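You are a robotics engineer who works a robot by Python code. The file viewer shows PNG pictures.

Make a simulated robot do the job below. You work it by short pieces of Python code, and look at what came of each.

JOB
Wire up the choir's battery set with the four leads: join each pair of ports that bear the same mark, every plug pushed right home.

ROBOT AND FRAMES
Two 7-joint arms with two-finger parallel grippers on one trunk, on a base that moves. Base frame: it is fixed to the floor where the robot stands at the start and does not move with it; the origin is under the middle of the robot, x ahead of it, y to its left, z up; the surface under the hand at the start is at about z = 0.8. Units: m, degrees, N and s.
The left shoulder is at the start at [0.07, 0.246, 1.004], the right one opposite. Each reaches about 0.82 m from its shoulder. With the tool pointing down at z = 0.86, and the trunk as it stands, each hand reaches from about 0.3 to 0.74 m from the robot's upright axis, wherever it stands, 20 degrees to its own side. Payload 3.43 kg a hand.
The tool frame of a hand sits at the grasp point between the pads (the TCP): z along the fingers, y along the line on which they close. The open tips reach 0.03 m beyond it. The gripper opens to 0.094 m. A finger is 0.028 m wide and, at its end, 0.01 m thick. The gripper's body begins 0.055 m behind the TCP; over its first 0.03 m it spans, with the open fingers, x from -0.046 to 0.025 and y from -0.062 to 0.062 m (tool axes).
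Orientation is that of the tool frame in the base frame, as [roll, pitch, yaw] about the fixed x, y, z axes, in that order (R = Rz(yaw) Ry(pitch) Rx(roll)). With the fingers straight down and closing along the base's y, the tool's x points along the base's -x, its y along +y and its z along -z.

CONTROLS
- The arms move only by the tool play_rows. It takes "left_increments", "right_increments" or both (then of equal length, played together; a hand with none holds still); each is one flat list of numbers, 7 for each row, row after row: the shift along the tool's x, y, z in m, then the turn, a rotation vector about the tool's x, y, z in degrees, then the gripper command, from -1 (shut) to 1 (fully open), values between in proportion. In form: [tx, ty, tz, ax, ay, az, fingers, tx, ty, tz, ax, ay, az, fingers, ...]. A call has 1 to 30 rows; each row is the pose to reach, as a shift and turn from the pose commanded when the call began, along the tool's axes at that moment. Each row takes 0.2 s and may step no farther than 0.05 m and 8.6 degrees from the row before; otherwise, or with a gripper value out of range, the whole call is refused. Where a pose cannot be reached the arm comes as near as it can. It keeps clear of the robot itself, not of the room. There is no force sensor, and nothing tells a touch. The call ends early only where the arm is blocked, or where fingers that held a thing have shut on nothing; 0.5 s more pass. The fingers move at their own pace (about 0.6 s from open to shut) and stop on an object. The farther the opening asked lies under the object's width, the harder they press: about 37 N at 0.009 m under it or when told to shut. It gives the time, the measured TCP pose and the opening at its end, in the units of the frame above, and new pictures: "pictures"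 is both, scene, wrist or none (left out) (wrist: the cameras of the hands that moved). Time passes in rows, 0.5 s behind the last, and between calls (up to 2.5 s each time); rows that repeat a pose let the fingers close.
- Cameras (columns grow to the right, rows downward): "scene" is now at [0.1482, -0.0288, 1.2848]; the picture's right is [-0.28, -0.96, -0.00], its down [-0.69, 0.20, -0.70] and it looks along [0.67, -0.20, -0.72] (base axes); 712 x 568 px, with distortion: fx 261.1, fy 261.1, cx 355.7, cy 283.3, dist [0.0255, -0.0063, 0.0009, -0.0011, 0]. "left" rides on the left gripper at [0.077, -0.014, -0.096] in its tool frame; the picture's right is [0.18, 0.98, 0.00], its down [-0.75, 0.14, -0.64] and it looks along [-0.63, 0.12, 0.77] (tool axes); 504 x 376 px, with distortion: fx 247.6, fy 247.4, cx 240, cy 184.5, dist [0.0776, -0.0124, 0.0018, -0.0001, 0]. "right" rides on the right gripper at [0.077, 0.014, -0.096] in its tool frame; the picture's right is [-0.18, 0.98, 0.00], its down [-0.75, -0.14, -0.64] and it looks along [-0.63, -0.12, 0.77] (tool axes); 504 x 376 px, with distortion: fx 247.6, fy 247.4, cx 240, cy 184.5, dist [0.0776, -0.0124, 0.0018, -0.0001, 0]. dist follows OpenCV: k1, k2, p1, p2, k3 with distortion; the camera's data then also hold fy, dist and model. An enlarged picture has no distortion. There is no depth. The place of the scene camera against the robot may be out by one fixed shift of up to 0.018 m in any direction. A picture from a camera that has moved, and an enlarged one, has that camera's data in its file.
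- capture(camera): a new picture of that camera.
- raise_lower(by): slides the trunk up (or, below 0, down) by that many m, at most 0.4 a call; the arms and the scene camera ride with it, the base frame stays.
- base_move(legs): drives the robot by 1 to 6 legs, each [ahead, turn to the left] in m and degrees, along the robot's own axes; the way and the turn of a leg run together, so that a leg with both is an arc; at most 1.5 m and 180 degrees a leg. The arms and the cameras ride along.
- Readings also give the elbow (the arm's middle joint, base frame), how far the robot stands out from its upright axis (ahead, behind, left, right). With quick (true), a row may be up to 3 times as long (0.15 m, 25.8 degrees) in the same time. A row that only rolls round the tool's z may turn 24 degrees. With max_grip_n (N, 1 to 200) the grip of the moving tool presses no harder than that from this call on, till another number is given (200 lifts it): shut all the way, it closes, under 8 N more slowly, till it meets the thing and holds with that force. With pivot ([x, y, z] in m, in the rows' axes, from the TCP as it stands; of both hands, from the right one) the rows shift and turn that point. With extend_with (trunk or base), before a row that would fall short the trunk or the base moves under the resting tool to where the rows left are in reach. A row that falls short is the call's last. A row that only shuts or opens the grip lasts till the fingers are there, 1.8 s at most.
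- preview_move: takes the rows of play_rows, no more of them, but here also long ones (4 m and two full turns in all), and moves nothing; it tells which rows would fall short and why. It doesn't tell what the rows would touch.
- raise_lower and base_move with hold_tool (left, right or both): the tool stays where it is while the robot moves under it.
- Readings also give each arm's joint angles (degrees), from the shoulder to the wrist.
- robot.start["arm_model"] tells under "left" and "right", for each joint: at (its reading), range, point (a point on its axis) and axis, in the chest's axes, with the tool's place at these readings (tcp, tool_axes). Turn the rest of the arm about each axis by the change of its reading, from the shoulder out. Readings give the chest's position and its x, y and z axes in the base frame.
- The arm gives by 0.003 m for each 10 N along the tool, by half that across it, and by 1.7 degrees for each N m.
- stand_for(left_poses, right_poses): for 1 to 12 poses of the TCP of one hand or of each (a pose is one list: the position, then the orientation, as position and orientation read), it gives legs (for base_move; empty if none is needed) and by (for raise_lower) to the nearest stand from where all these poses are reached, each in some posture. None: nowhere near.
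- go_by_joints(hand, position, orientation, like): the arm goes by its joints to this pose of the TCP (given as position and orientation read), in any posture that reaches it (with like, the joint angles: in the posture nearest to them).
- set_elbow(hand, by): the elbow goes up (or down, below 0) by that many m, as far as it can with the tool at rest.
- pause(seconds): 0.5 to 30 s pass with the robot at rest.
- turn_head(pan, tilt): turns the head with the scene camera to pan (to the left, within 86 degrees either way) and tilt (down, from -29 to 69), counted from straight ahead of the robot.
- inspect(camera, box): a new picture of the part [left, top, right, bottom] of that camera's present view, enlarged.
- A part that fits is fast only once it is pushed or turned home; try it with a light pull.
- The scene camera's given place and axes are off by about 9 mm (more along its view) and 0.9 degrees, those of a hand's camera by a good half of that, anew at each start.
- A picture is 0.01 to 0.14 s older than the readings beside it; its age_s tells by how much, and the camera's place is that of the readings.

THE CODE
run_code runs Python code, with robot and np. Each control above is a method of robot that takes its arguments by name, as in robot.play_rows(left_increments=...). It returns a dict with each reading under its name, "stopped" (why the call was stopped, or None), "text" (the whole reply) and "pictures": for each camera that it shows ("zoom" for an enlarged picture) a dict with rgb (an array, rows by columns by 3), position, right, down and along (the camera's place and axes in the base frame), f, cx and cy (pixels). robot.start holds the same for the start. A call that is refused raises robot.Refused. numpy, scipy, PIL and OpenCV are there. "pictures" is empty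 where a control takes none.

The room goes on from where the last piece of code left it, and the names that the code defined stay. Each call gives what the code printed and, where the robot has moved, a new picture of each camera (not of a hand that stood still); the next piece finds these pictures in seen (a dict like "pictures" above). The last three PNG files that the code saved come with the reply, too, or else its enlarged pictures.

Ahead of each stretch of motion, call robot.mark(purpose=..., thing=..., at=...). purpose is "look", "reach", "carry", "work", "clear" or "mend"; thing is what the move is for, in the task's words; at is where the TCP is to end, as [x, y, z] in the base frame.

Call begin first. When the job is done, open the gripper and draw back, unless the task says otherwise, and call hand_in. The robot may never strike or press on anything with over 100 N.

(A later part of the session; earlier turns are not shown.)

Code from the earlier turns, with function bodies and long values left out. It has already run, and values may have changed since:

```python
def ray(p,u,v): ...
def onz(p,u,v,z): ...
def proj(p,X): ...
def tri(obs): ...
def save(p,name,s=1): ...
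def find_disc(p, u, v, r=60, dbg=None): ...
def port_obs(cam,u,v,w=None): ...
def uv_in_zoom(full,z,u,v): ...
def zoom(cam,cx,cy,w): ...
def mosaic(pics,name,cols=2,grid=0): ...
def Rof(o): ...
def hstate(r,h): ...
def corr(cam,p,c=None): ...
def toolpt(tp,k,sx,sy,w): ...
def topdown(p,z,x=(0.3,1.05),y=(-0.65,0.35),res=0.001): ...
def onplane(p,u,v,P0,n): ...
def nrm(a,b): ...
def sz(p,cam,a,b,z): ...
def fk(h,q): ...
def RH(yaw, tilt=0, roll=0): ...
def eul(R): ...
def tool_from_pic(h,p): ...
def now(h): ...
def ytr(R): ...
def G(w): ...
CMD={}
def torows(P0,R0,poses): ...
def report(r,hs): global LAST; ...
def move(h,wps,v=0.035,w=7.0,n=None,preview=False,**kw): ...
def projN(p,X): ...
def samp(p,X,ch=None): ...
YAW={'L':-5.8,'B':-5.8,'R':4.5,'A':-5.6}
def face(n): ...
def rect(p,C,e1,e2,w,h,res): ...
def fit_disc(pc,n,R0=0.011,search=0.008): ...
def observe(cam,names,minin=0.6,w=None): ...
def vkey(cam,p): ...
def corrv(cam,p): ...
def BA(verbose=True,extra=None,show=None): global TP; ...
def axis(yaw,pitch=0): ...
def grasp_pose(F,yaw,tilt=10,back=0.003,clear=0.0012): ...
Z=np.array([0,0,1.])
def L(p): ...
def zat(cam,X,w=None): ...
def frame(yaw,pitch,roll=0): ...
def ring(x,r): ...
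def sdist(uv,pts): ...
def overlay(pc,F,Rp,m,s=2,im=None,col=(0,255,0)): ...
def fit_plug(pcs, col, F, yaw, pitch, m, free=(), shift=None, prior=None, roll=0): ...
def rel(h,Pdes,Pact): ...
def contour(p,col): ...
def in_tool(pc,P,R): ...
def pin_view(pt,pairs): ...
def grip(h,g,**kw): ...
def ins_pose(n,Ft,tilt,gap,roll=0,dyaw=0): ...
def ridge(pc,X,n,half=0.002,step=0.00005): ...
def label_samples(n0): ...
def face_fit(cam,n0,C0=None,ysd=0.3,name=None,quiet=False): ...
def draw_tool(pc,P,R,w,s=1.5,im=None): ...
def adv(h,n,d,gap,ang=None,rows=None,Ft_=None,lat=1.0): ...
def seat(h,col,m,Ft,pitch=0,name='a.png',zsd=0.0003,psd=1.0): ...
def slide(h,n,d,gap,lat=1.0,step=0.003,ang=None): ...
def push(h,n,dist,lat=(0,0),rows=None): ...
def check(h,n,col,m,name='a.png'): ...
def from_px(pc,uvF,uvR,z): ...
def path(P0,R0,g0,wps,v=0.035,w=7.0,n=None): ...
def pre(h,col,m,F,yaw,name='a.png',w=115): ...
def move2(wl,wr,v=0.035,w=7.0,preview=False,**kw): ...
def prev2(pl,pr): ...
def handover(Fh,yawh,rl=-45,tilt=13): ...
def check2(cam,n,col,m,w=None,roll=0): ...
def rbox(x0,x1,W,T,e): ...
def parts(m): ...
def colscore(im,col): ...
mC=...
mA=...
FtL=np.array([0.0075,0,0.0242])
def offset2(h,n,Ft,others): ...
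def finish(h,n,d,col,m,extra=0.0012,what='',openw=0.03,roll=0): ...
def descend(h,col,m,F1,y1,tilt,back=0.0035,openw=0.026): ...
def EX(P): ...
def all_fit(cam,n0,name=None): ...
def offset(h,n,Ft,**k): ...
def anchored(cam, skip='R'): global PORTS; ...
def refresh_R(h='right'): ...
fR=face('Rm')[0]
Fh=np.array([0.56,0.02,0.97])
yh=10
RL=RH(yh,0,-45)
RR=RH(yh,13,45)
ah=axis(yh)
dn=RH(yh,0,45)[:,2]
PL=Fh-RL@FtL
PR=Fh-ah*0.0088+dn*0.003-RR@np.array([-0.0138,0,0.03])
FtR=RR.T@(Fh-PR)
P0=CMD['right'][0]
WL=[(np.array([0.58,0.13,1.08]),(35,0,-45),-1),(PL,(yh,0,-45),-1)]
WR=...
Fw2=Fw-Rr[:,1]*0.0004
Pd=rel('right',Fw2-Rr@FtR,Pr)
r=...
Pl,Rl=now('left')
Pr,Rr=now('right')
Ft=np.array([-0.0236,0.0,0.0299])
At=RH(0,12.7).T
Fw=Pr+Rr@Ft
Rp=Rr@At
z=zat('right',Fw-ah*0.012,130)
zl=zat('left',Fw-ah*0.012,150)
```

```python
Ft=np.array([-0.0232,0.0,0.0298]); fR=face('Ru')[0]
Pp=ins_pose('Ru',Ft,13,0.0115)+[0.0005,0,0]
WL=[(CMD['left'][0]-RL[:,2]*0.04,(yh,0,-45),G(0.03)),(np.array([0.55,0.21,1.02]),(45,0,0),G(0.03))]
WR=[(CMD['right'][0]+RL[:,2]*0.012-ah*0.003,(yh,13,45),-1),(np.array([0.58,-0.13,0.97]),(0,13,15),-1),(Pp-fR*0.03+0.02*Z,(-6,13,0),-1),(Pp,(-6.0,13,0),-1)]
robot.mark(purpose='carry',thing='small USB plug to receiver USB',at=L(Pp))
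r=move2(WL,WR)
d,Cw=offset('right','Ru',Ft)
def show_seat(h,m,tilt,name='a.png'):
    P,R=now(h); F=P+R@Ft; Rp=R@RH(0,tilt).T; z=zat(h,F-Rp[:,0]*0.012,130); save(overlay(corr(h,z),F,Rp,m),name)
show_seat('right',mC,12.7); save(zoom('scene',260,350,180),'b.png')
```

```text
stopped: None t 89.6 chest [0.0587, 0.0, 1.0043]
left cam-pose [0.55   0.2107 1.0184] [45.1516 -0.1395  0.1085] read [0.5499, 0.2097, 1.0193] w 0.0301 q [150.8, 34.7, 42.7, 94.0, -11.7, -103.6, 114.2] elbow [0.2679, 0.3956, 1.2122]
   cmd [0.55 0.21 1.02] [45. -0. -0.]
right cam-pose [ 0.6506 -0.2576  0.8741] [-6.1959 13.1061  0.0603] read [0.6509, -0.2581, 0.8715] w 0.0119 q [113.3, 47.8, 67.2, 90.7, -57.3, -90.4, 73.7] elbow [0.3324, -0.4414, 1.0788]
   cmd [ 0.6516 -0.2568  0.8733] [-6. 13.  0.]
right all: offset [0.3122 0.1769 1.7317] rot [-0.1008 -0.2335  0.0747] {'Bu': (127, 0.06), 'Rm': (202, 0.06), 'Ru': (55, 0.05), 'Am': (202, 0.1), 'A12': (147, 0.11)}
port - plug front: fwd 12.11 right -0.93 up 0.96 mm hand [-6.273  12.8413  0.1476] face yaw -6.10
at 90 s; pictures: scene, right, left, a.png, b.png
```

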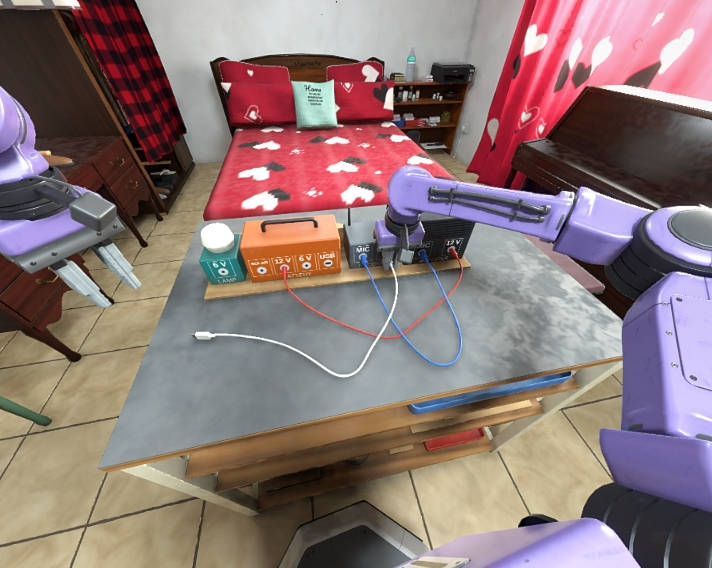

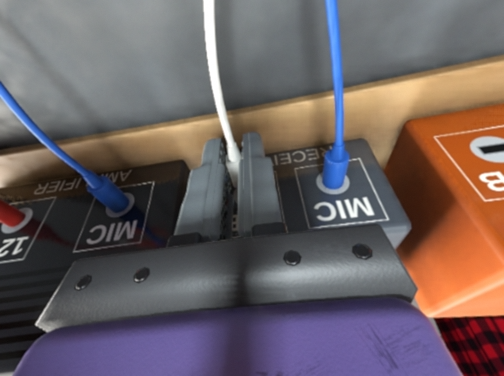

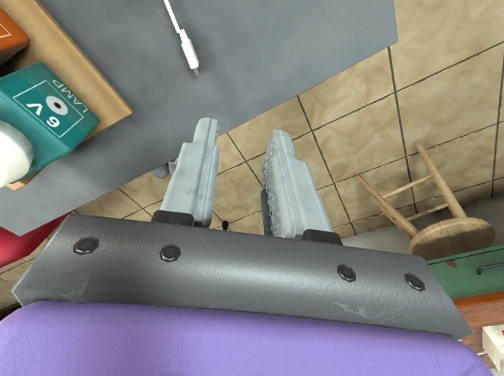

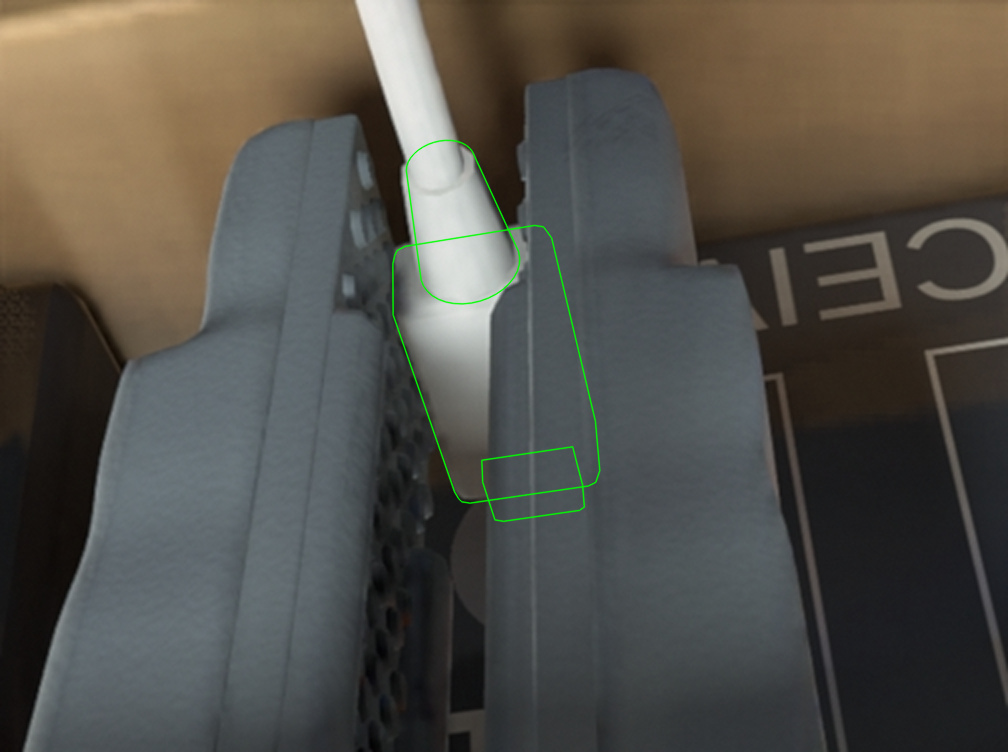

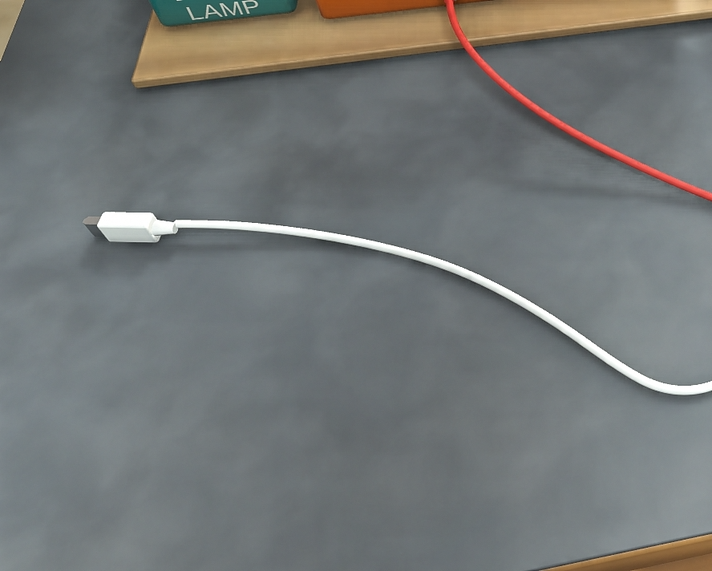

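```python
robot.mark(purpose='work',thing='push small USB plug home in receiver USB',at=L(CMD['right'][0]+d))
r=slide('right','Ru',d,0.0078,lat=0.85)
d,Cw=offset('right','Ru',Ft)
if np.linalg.norm(d-(d@fR)*fR)<0.0007:
    r=slide('right','Ru',d,0.002,lat=0.7,step=0.002)
    d,Cw=offset('right','Ru',Ft)
show_seat('right',mC,12.7)
```

```text
stopped: None t 90.7 chest [0.0589, 0.0001, 1.0043]
right cam-pose [ 0.6564 -0.2565  0.8732] [-6.2839 12.9748  0.1657] read [0.6543, -0.2565, 0.8719] w 0.0119 q [113.1, 46.8, 67.3, 89.3, -56.9, -90.3, 73.2] elbow [0.3356, -0.4397, 1.0803]
   cmd [ 0.656  -0.2565  0.8741] [-6. 13.  0.]
right all: offset [ 1.7545 -0.4528  0.0341] rot [-0.0506 -0.1666  0.0017] {'Bu': (128, 0.06), 'Rm': (202, 0.06), 'Ru': (7, 0.06), 'Am': (204, 0.1), 'A12': (131, 0.11)}
port - plug front: fwd 8.06 right 1.14 up 0.13 mm hand [-6.2861 12.8037  0.1978] face yaw -6.10
at 91 s; pictures: scene, right, a.png
```

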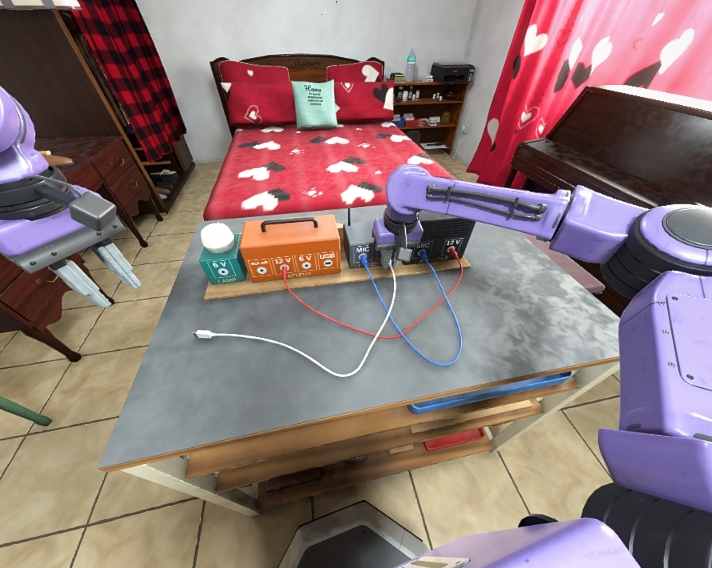

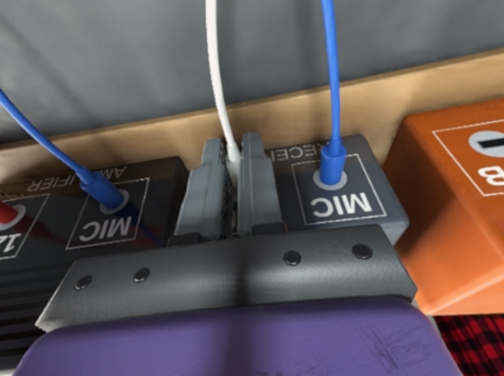

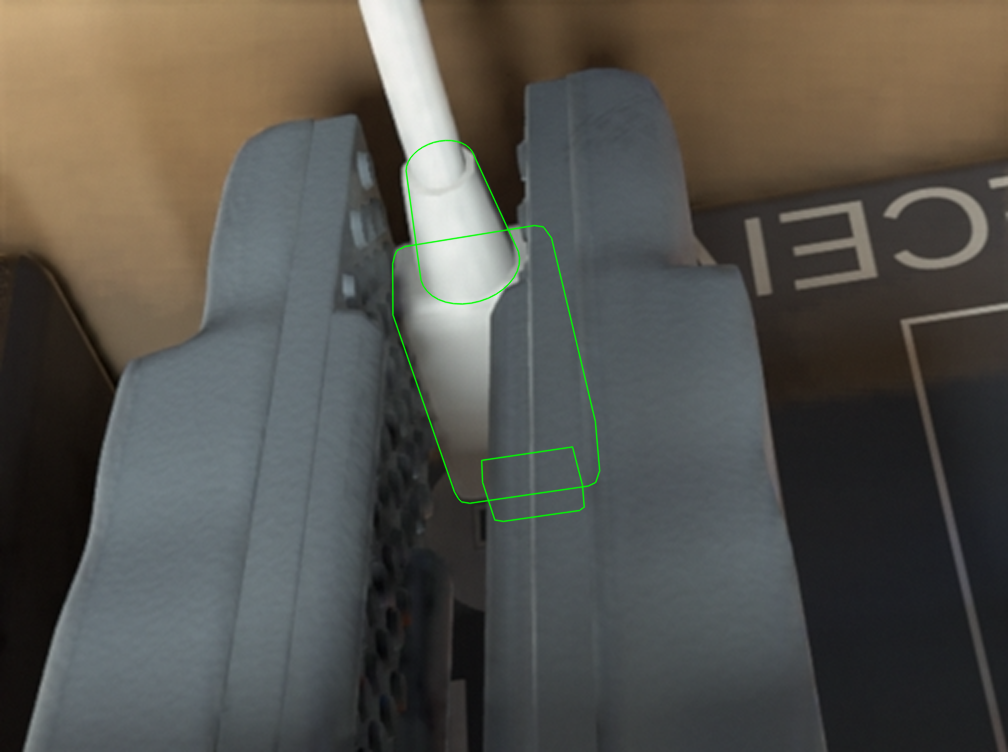

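```python
r=slide('right','Ru',d,0.003,lat=0.7,step=0.0015)
d,Cw=offset('right','Ru',Ft)
show_seat('right',mC,12.7)
```

```text
stopped: None t 91.9 chest [0.057, 0.0003, 1.0055]
right cam-pose [ 0.6593 -0.2572  0.8724] [-6.1727 12.595   0.128 ] read [0.6585, -0.2584, 0.8729] w 0.0119 q [112.8, 46.1, 67.2, 87.6, -56.1, -90.5, 72.1] elbow [0.3358, -0.4359, 1.0778]
   cmd [ 0.6609 -0.2578  0.8742] [-6. 13.  0.]
right all: offset [ 1.0135  0.4104 -0.796 ] rot [-0.0238 -0.1117  0.0963] {'Bu': (116, 0.1), 'Rm': (204, 0.13), 'Ru': (15, 0.05), 'Am': (203, 0.1), 'A12': (125, 0.11)}
port - plug front: fwd 4.40 right 0.01 up 0.32 mm hand [-6.2693 12.4813  0.1395] face yaw -6.10
at 92 s; pictures: scene, right, a.png
```

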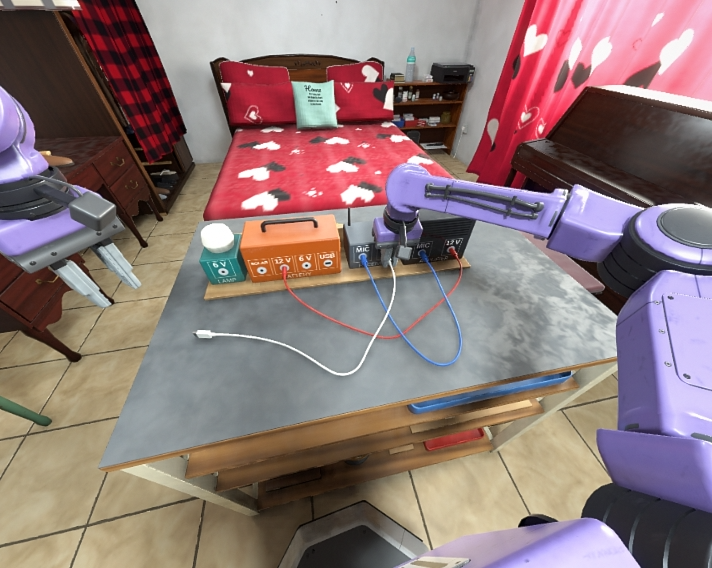

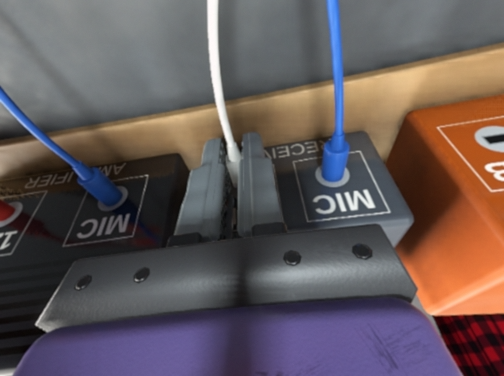

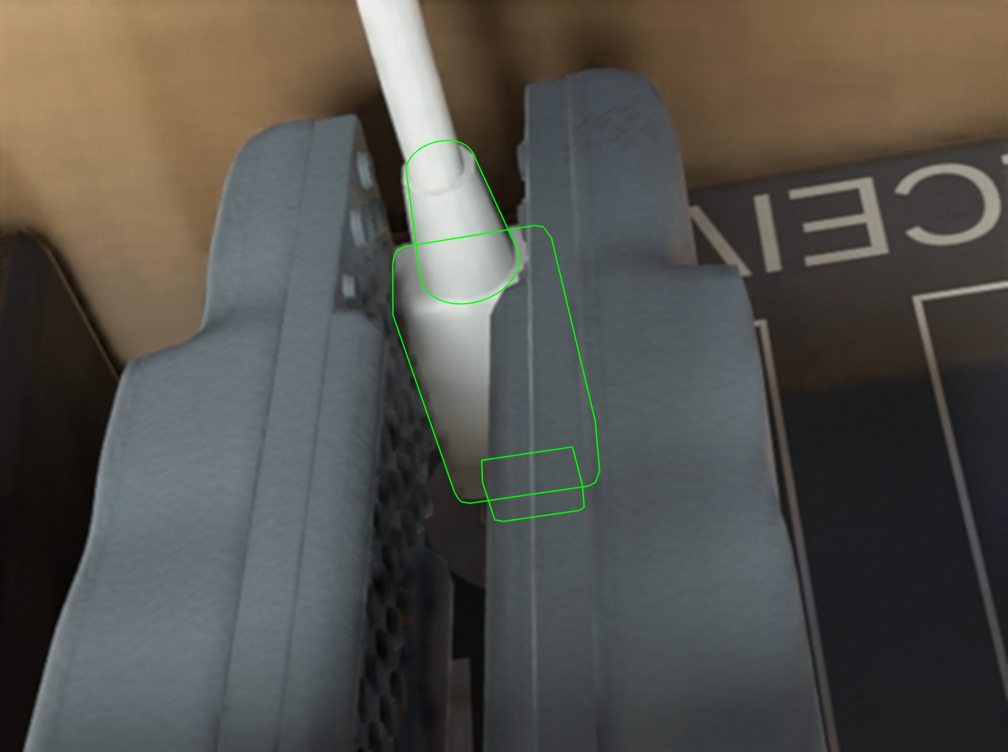

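```python
r=push('right','Ru',0.0045,lat=(0,0.0002))
d,Cw=offset('right','Ru',Ft)
if d@fR<0.0032:
    r=push('right','Ru',0.0045)
    d,Cw=offset('right','Ru',Ft)
show_seat('right',mC,12.7)
```

```text
stopped: None t 93.0 chest [0.0569, 0.0003, 1.0055]
right cam-pose [ 0.6633 -0.2579  0.8742] [-6.0354 12.5199 -0.0255] read [0.6635, -0.2578, 0.8727] w 0.0119 q [112.5, 45.1, 67.2, 86.0, -55.7, -90.6, 71.4] elbow [0.3391, -0.4302, 1.0808]
   cmd [ 0.6654 -0.2583  0.8744] [-6. 13.  0.]
right all: offset [0.3704 0.0774 0.9819] rot [-0.0404 -0.2681  0.117 ] {'Bu': (109, 0.12), 'Rm': (204, 0.13), 'Ru': (21, 0.05), 'Am': (202, 0.11), 'A12': (114, 0.12)}
port - plug front: fwd -0.16 right 0.17 up 0.32 mm hand [-6.1523 12.249  -0.0138] face yaw -6.10
stopped: None t 93.8 chest [0.0555, 0.0005, 1.0035]
right cam-pose [ 0.6657 -0.2575  0.8738] [-6.1366 12.1484  0.0246] read [0.6635, -0.2587, 0.8732] w 0.0119 q [112.3, 44.6, 67.1, 85.0, -55.0, -90.8, 70.9] elbow [0.3406, -0.431, 1.079]
   cmd [ 0.6699 -0.2588  0.8744] [-6. 13.  0.]
right all: offset [1.691  0.4917 0.3615] rot [-0.0177 -0.1689  0.07  ] {'Bu': (106, 0.12), 'Rm': (203, 0.13), 'Ru': (19, 0.04), 'Am': (202, 0.11), 'A12': (108, 0.11)}
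port - plug front: fwd -1.15 right 0.20 up 0.33 mm hand [-6.2066 11.9786  0.0241] face yaw -6.10
at 94 s; pictures: scene, right, a.png
```

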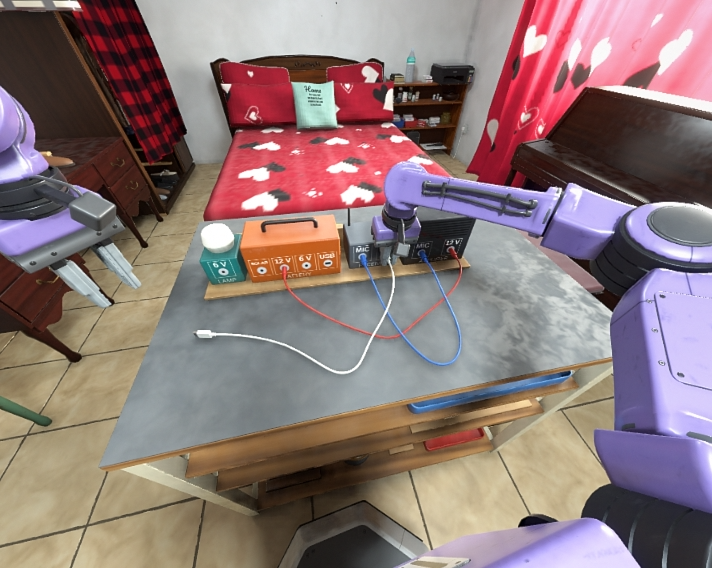

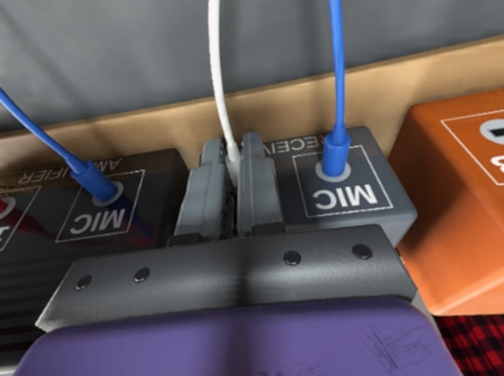

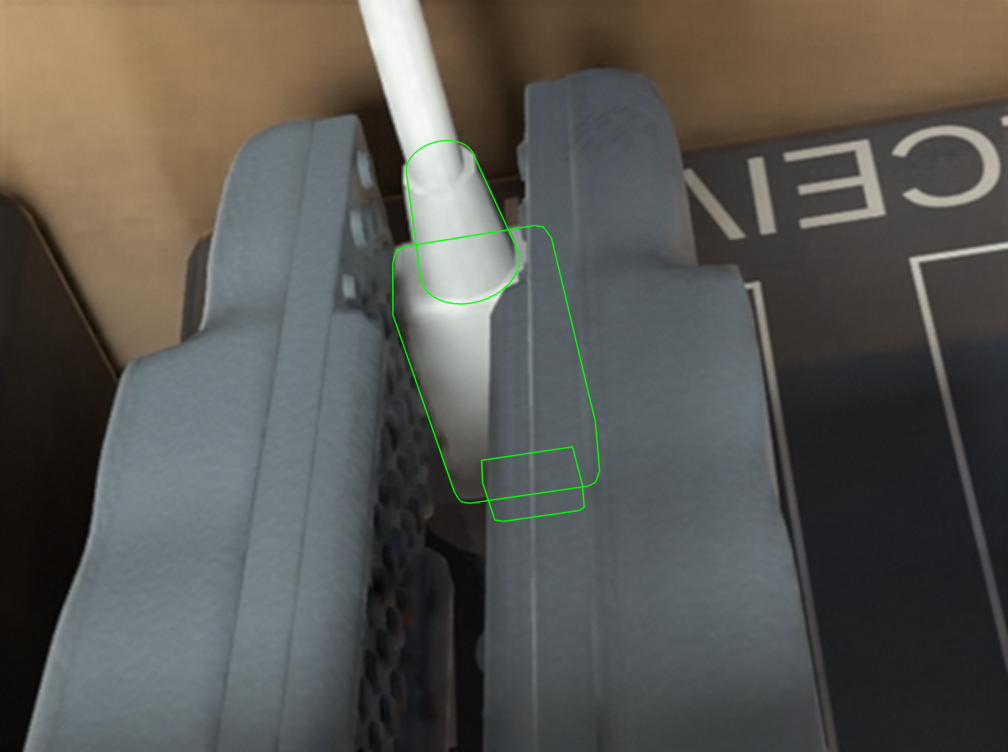

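```python
d=finish('right','Ru',d,'white',mC,extra=0,what='small USB plug in receiver USB')
sc=corr('scene',robot.capture(camera='scene')['pictures']['scene'])
FA,yA=from_px(sc,(197,334.5),(216,335),0.808)
zs=zat('scene',FA-axis(yA)*0.012,40); zl=zat('left',FA-axis(yA)*0.012,84)
FA,yA,pA,_=fit_plug([corr('left',zl),corr('scene',zs)],'white',FA,yA,0,mA,shift=[1e-5,0.001],roll=90,prior=lambda F,y,p:[(F[2]-0.808)/0.001])
mosaic([overlay(corr('left',zl),FA,frame(yA,pA,90),mA,s=1.4),overlay(corr('scene',zs),FA,frame(yA,pA,90),mA,s=1)],'b.png')
```

```text
stopped: None t 94.7 chest [0.0577, 0.0012, 1.0043]
right cam-pose [ 0.6646 -0.2579  0.8732] [-6.1839 12.779   0.0764] read [0.6633, -0.2587, 0.8729] w 0.0119 q [111.8, 45.7, 68.5, 86.5, -56.6, -91.2, 72.0] elbow [0.3395, -0.4344, 1.0774]
   cmd [ 0.6631 -0.2581  0.8744] [-6. 13.  0.]
right all: offset [0.7751 0.0421 0.1268] rot [ 0.04   -0.2139  0.0913] {'Bu': (106, 0.12), 'Rm': (203, 0.12), 'Ru': (19, 0.06), 'Am': (204, 0.1), 'A12': (111, 0.11)}
port - plug front: fwd -1.16 right 0.22 up 0.33 mm hand [-6.2753 12.5707  0.0134] face yaw -6.10
stopped: None t 95.3 chest [0.0574, 0.0015, 1.0044]
right cam-pose [ 0.6641 -0.2578  0.8747] [-6.2041 12.8241  0.0646] read [0.6631, -0.2581, 0.8732] w 0.0296 q [111.9, 45.6, 68.4, 86.4, -56.4, -91.2, 72.0] elbow [0.3381, -0.4337, 1.0748]
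   cmd [ 0.6631 -0.2581  0.8744] [-6. 13.  0.]
F [ 0.6927 -0.2609  0.8494] yaw -5.93 pitch -0.03 sd [0.26 0.07 0.09 0.13 0.65] {} shifts [ 0.0014 -0.0006] [403]
   right Ru gap -0.37 right 0.14 up 0.05
F [0.6008 0.1833 0.8053] yaw 71.28 pitch -0.42 sd [0.14 0.06 0.46 0.12 0.28] {} shifts [ 0.0003 -0.0001  0.008  -0.544 ] [344, 296]
b.png cell 712 571
at 95 s; pictures: scene, right, a.png, b.png
```

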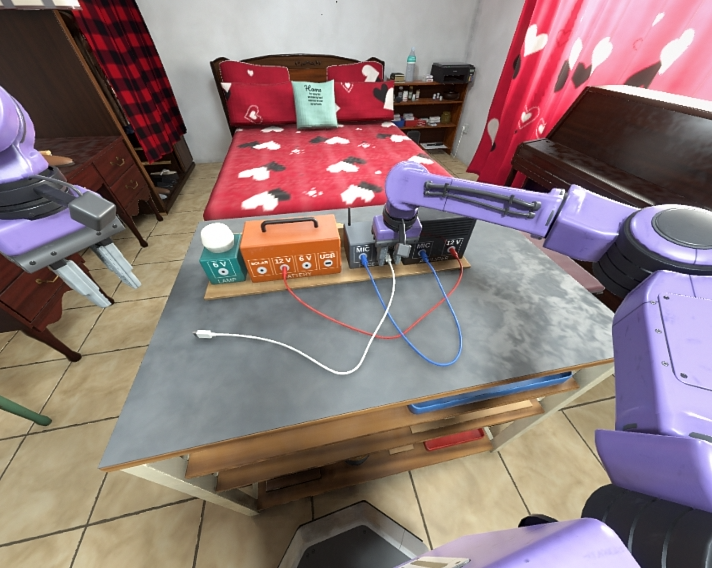

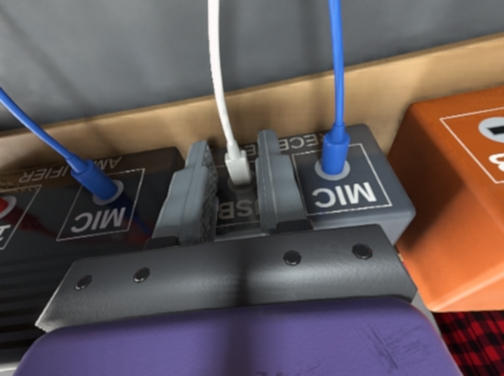

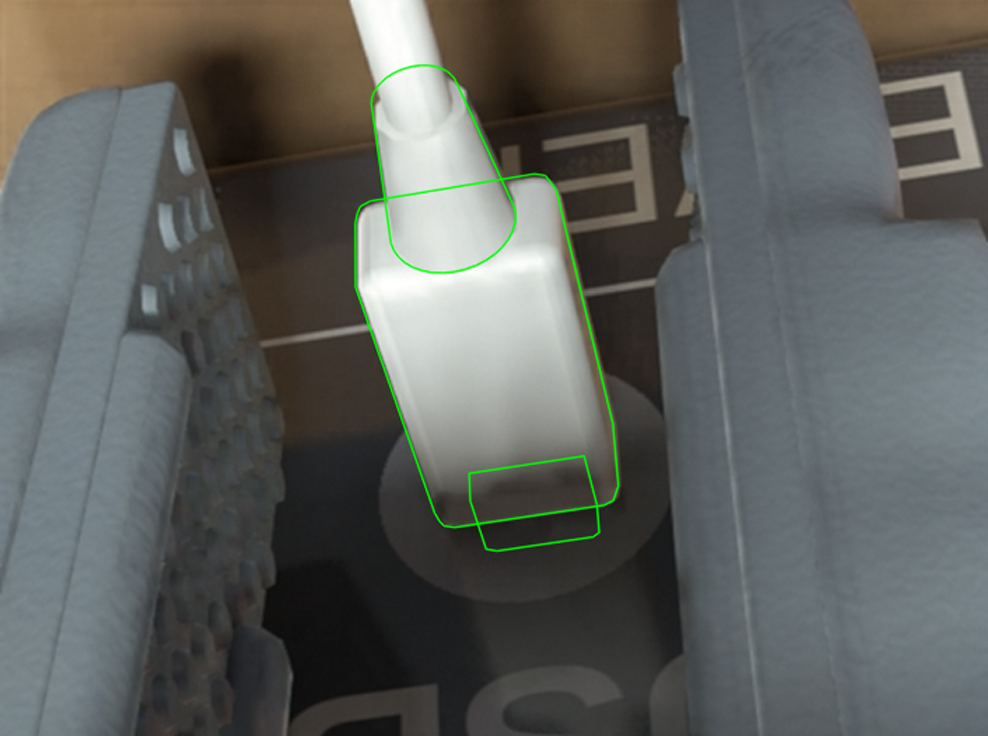

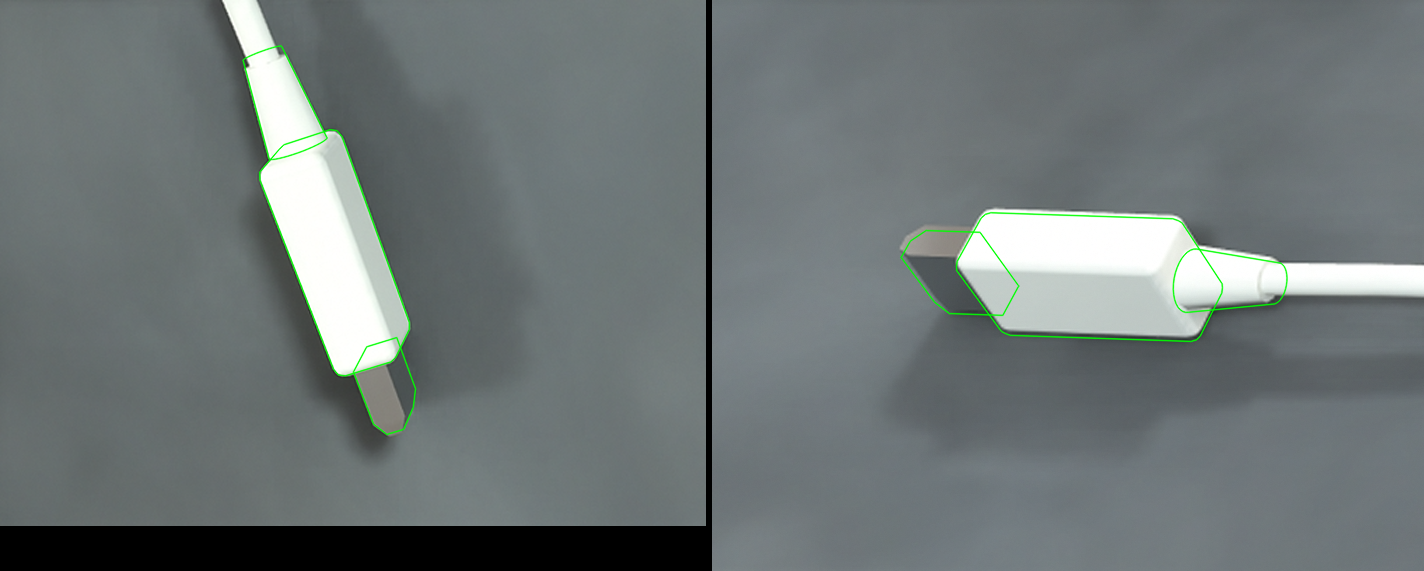

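```python
FA[2]=0.808
PL=FA-RH(yA)@np.array([0.0138-0.006,0,0.0238]); P0=CMD['right'][0]
robot.mark(purpose='reach',thing='white lead, big plug',at=L(PL))
r=move2([(PL+0.03*Z,(yA,0,0),G(0.03))],[(P0-fR*0.01+0.028*Z,(-6,13,0),G(0.03)),(np.array([0.56,-0.15,1.0]),(4,13,25),G(0.034))])
def preL(F,y):
    Pn,Rn=now('left'); z=zat('left',F-axis(y)*0.012,150)
    F3,y3,p3,_=fit_plug([corr('left',z)],'white',F,y,0,mA,prior=lambda F,y,p:[p/0.1],roll=90); print(Rn.T@(F3-Pn))
    save(overlay(corr('left',z),F3,frame(y3,p3,90),mA),'a.png'); return F3,y3,Pn,Rn
F3,y3,Pn,Rn=preL(FA,yA)
r=move('left',[(rel('left',F3-RH(y3)@np.array([0.0138-0.0058,0,0.0236]),Pn),(y3,0,0),G(0.022))],v=0.015)
F3,y3,Pn,Rn=preL(F3,y3); FtL=Rn.T@(F3-Pn); FtL[1]=0
if 0.006<FtL[0]<0.0095 and FtL[2]<0.026: r=grip('left',-1)
```

```text
stopped: None t 97.5 chest [0.0576, 0.0014, 1.0044]
left cam-pose [0.6032 0.1909 0.8594] [71.0112 -0.0992  0.1349] read [0.6044, 0.1906, 0.8592] w 0.0301 q [133.4, 26.1, 36.2, 90.9, -25.8, -77.2, 129.0] elbow [0.3408, 0.3566, 1.1702]
   cmd [0.6033 0.1907 0.8618] [71.2775 -0.      0.    ]
right cam-pose [ 0.5612 -0.1492  1.0016] [ 3.9061 13.1145 24.8803] read [0.5602, -0.1492, 1.0012] w 0.033 q [121.2, 54.9, 79.9, 105.4, -36.3, -87.1, 74.8] elbow [0.2922, -0.4637, 1.0981]
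   cmd [ 0.56 -0.15  1.  ] [ 4. 13. 25.]
F [0.5988 0.1821 0.8077] yaw 71.38 pitch 0.01 sd [0.04 0.18 0.41 0.08 0.1 ] {} shifts [-0.  0.] [305]
[0.0096 0.0012 0.0517]
stopped: None t 98.7 chest [0.0574, 0.0013, 1.0044]
left cam-pose [0.6016 0.1896 0.8325] [71.5148 -0.0347  0.1782] read [0.6011, 0.1881, 0.8329] w 0.0227 q [131.4, 25.3, 34.8, 92.0, -28.3, -72.7, 128.6] elbow [0.3454, 0.354, 1.1642]
   cmd [0.6014 0.1895 0.8337] [71.3786 -0.      0.    ]
F [0.5992 0.1824 0.8068] yaw 71.47 pitch 0.01 sd [0.04 0.17 0.31 0.08 0.1 ] {} shifts [0. 0.] [345]
[ 0.0076 -0.      0.0257]
stopped: None t 99.2 chest [0.0575, 0.0014, 1.0043]
left cam-pose [0.6017 0.1897 0.8322] [71.5165 -0.0284  0.1953] read [0.6012, 0.1882, 0.8326] w 0.0077 q [131.4, 25.3, 34.8, 92.0, -28.3, -72.7, 128.6] elbow [0.3454, 0.354, 1.1642]
   cmd [0.6014 0.1895 0.8337] [71.3786 -0.      0.    ]
at 99 s; pictures: scene, right, left, a.png
```

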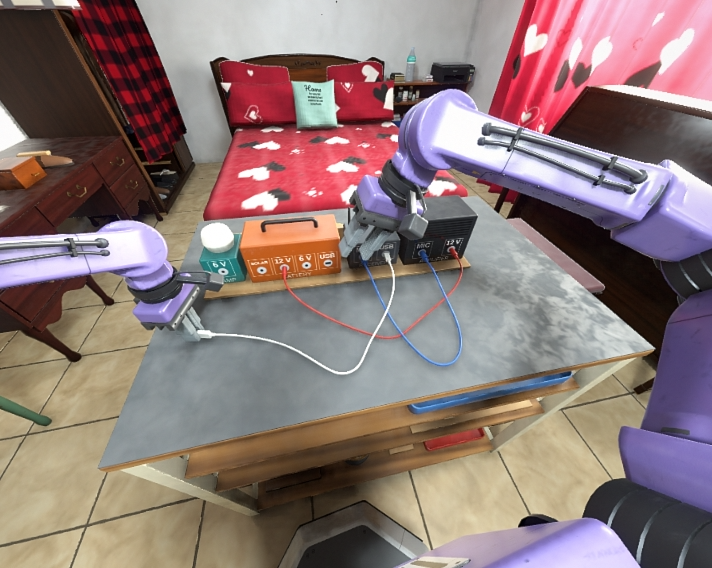

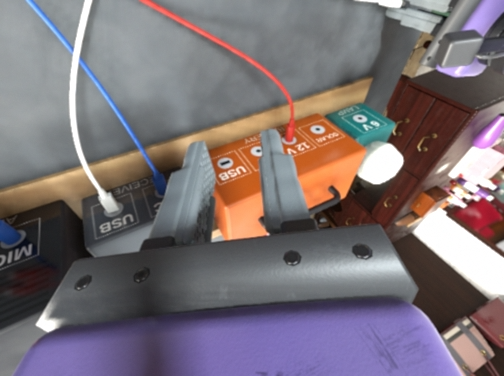

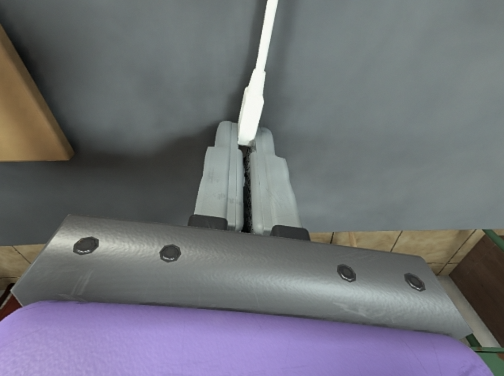

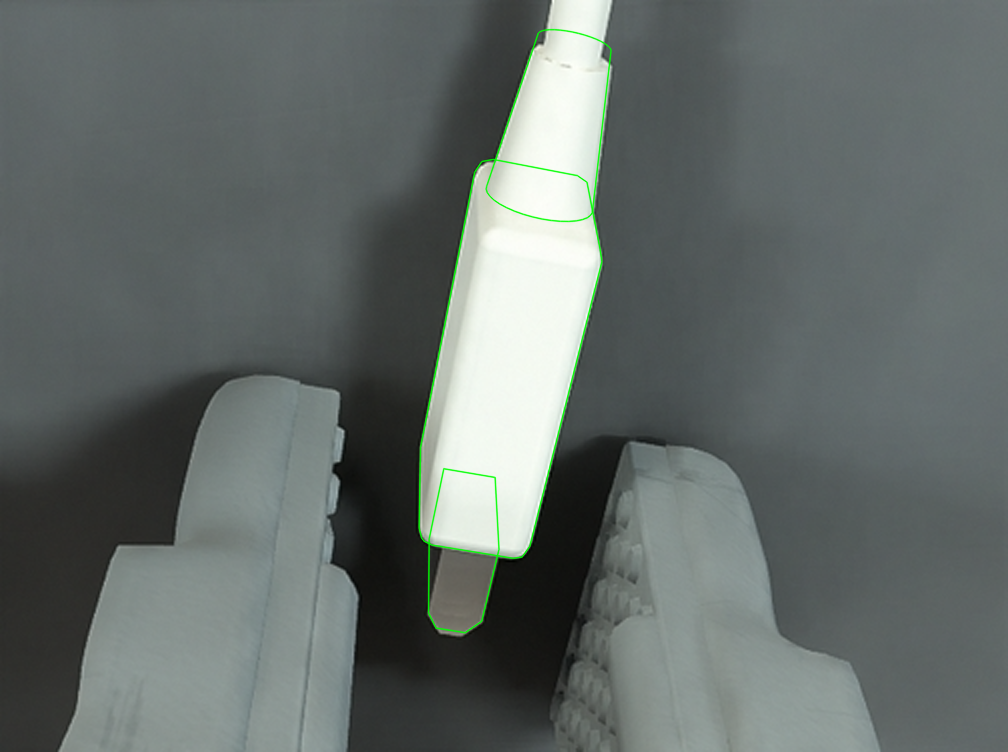

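```python
Fh=np.array([0.56,0.02,0.95])
PL=Fh-RL@FtL; PR=Fh-RR@FtR
WL=[(CMD['left'][0]+[-0.005,-0.015,0.045],(68,0,-3),-1),(np.array([0.57,0.07,0.955]),(22,0,-38),-1),(PL,(yh,0,-45),-1)]
WR=[(PR-dn*0.028-ah*0.008,(yh,13,45),G(0.034))]
robot.mark(purpose='carry',thing='big USB plug to the right hand',at=L(PL))
r=move2(WL,WR)
Pl,Rl=now('left'); Pr,Rr=now('right'); Fw=Pl+Rl@FtL; Rp=Rl@np.diag([-1.,1,-1])@frame(0,0,90)
z=zat('right',Fw-ah*0.012,130); save(overlay(corr('right',z),Fw,Rp,mA),'a.png')
zl=zat('left',Fw-ah*0.012,170); save(overlay(corr('left',zl),Fw,Rp,mA),'b.png')
```

```text
stopped: None t 102.6 chest [0.0574, 0.0015, 1.0047]
left cam-pose [0.565  0.0389 0.9678] [ 10.1228  -0.1664 -45.3007] read [0.565, 0.0393, 0.967] w 0.0077 q [121.1, 44.7, 68.7, 104.5, -29.7, -54.3, 68.9] elbow [0.3292, 0.4301, 1.1101]
   cmd [0.5643 0.0392 0.9682] [ 10.   0. -45.]
right cam-pose [ 0.5299 -0.0222  0.9873] [10.036  13.1611 44.7728] read [0.5298, -0.0221, 0.9868] w 0.033 q [111.5, 47.6, 84.5, 110.2, -39.1, -60.2, 68.7] elbow [0.3313, -0.443, 1.0816]
   cmd [ 0.5298 -0.022   0.9862] [10. 13. 45.]
at 103 s; pictures: scene, right, left, a.png, b.png
```

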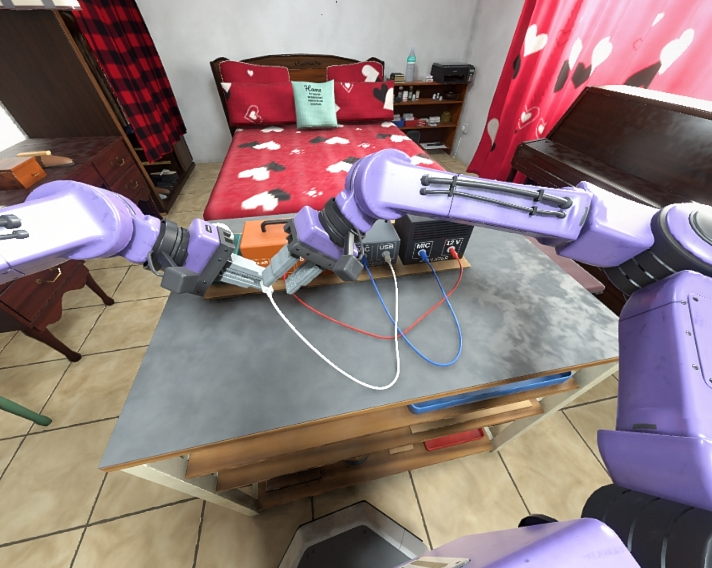

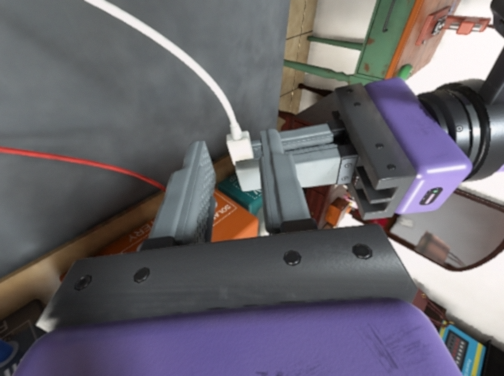

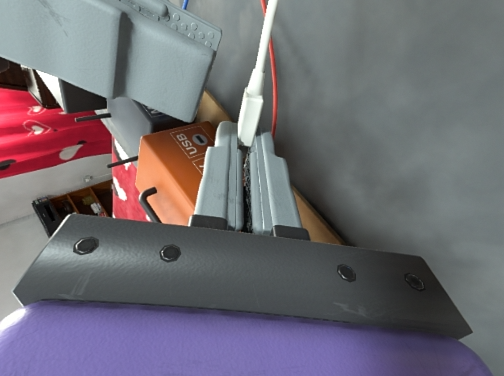

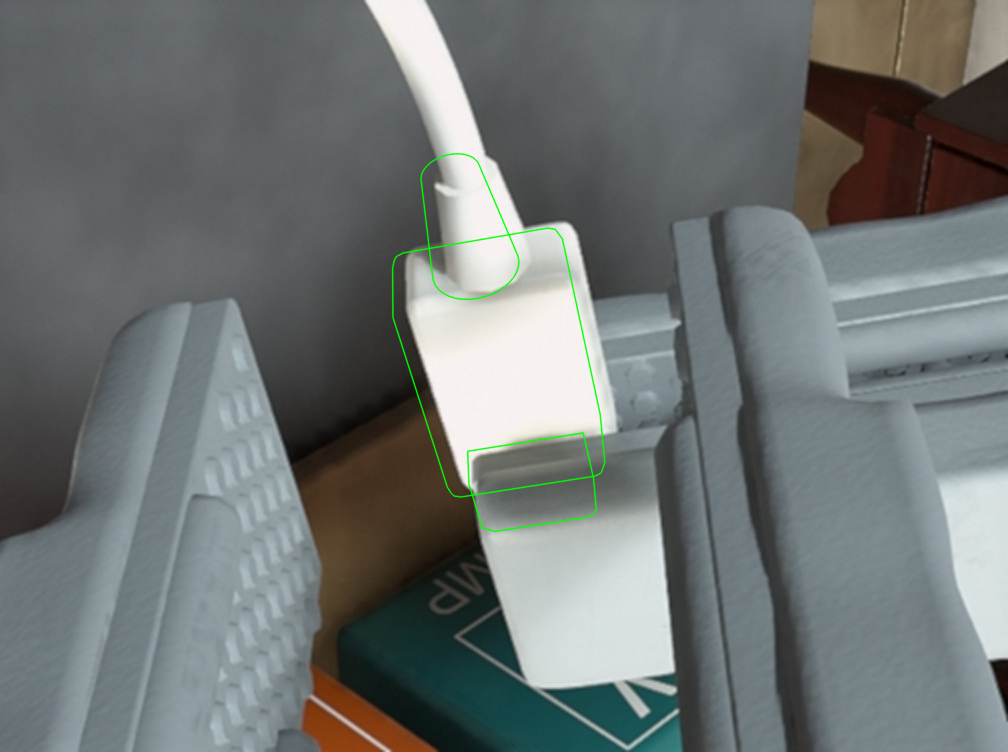

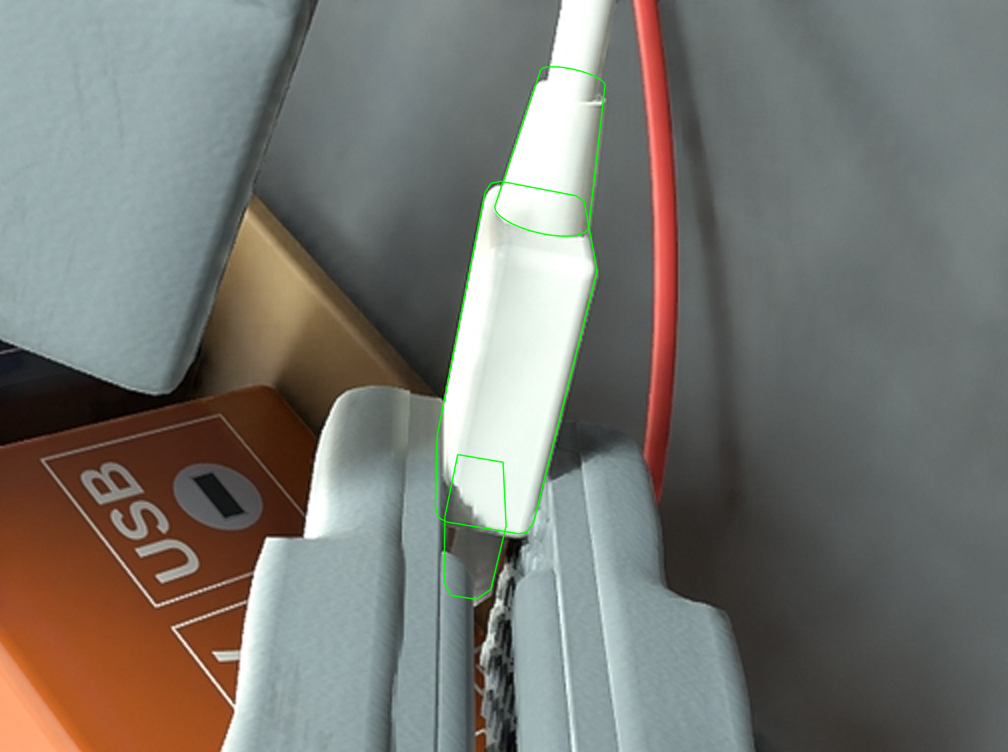

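```python
Fw2=Fw+Rr[:,1]*0.0013-ah*0.0003
Pd=rel('right',Fw2-Rr@FtR,Pr)
robot.mark(purpose='reach',thing='big USB plug held by the left hand',at=L(Pd))
r=move('right',[(Pd-ah*0.005-dn*0.004,(yh,13,45),G(0.029)),(Pd,(yh,13,45),G(0.027))],v=0.012)
Pl,Rl=now('left'); Pr,Rr=now('right'); Fw=Pl+Rl@FtL; Rp=Rl@np.diag([-1.,1,-1])@frame(0,0,90)
print(Rr.T@(Fw-Pr),Rr.T@Rp)
z=zat('right',Fw-ah*0.012,130); save(overlay(corr('right',z),Fw,Rp,mA),'a.png')
zl=zat('left',Fw-ah*0.012,200); save(draw_tool(corr('left',zl),Pr,Rr,r['right_width'],s=2,im=overlay(corr('left',zl),Fw,Rp,mA)),'b.png')
```

```text
stopped: None t 104.1 chest [0.0567, 0.0001, 1.0043]
right cam-pose [ 0.5353 -0.0004  0.9648] [ 9.8773 13.0106 44.7285] read [0.5342, -0.0004, 0.965] w 0.0268 q [108.5, 43.9, 84.4, 109.0, -43.5, -57.0, 69.6] elbow [0.3485, -0.4265, 1.0756]
   cmd [ 0.5344 -0.0004  0.9659] [10. 13. 45.]
[-0.023   0.0002  0.0275] [[-0.9736  0.0005 -0.2284]
 [ 0.0006  1.     -0.0003]
 [ 0.2284 -0.0004 -0.9736]]
at 104 s; pictures: scene, right, a.png, b.png
```

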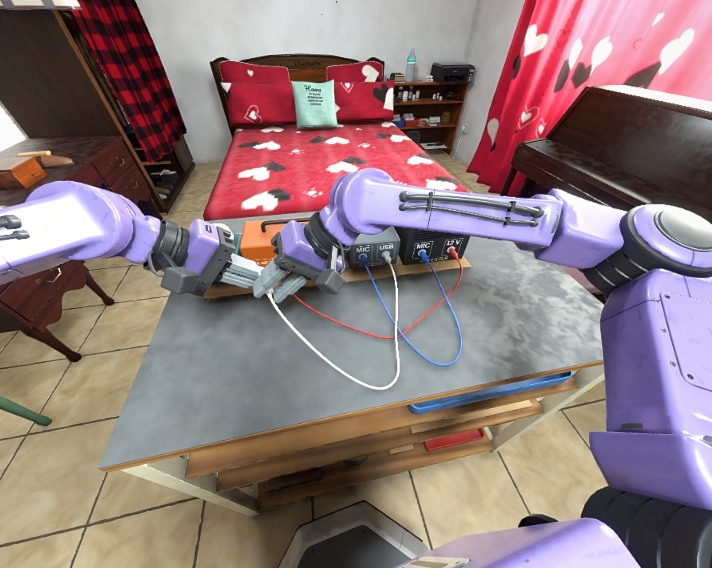

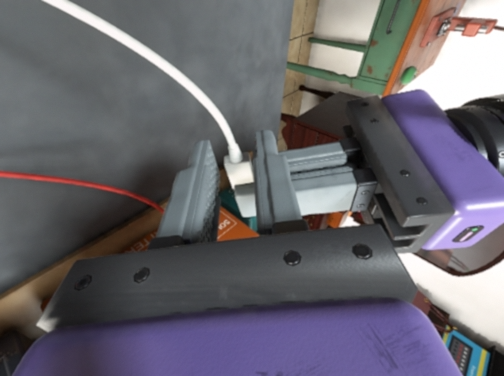

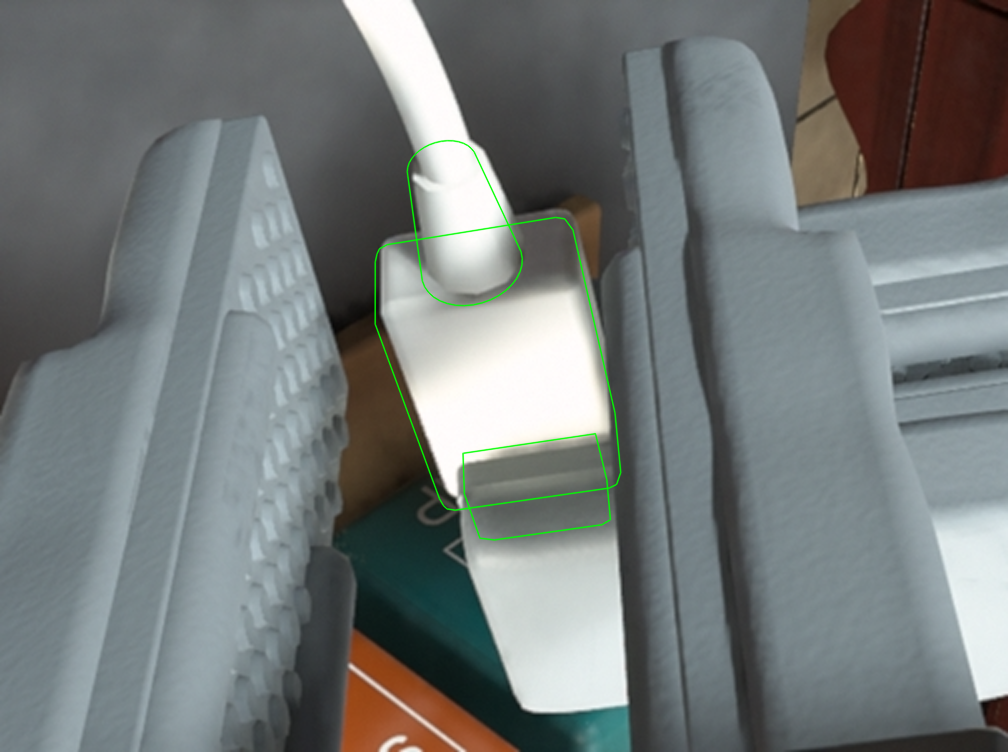

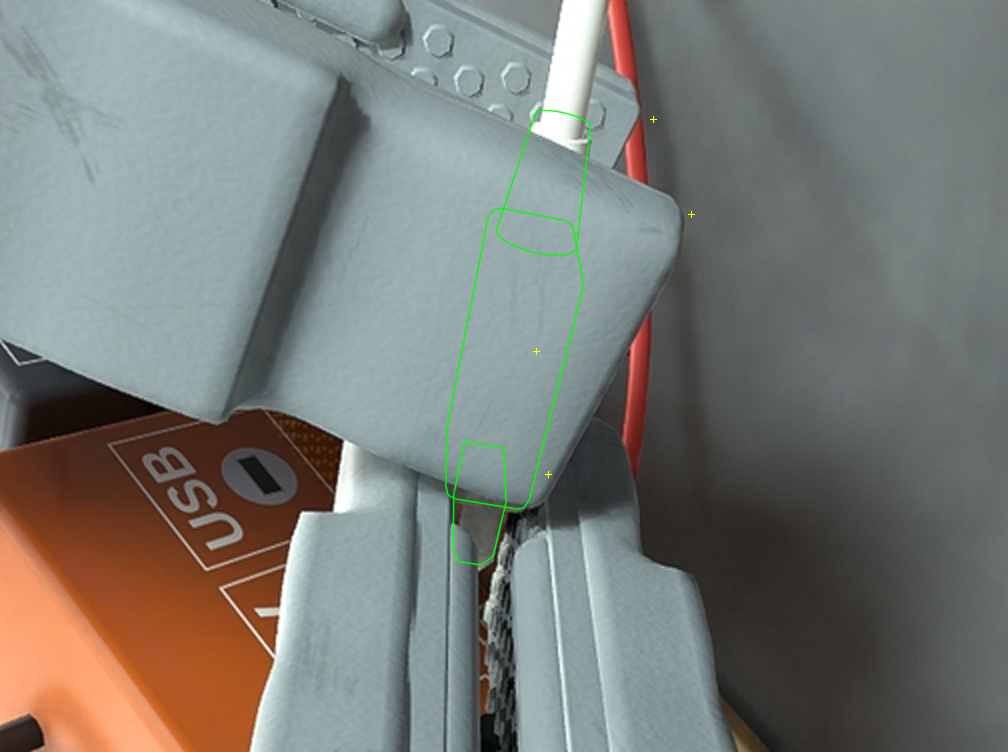

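```python
r=grip('right',-1)
if r['right_width']>0.012:
    r=grip('left',G(0.03))
Pl,Rl=now('left'); Pr,Rr=now('right'); Ft=np.array([-0.0235,0.0,0.0288]); At=RH(0,13.0).T
Fw=Pr+Rr@Ft; Rp=Rr@At
z=zat('right',Fw-ah*0.012,130); save(overlay(corr('right',z),Fw,Rp,mA),'a.png')
zl=zat('left',Fw-ah*0.012,150); save(draw_tool(corr('left',zl),Pr,Rr,0.015,s=2,im=overlay(corr('left',zl),Fw,Rp,mA)),'b.png')
```

```text
stopped: None t 104.7 chest [0.0568, 0.0002, 1.0043]
right cam-pose [0.5354 0.0001 0.9647] [ 9.9007 13.0167 44.7776] read [0.5343, -0.0, 0.9649] w 0.0147 q [108.5, 43.9, 84.4, 109.0, -43.5, -56.9, 69.5] elbow [0.3485, -0.4265, 1.0756]
   cmd [ 0.5344 -0.0004  0.9659] [10. 13. 45.]
stopped: None t 105.3 chest [0.0567, 0.0003, 1.0043]
left cam-pose [0.5653 0.0403 0.9669] [ 10.2647  -0.0639 -45.3664] read [0.5645, 0.0396, 0.9665] w 0.0298 q [121.2, 44.8, 68.6, 104.7, -30.0, -54.1, 69.0] elbow [0.3269, 0.4321, 1.1123]
   cmd [0.5643 0.0392 0.9682] [ 10.   0. -45.]
at 105 s; pictures: scene, right, left, a.png, b.png
```

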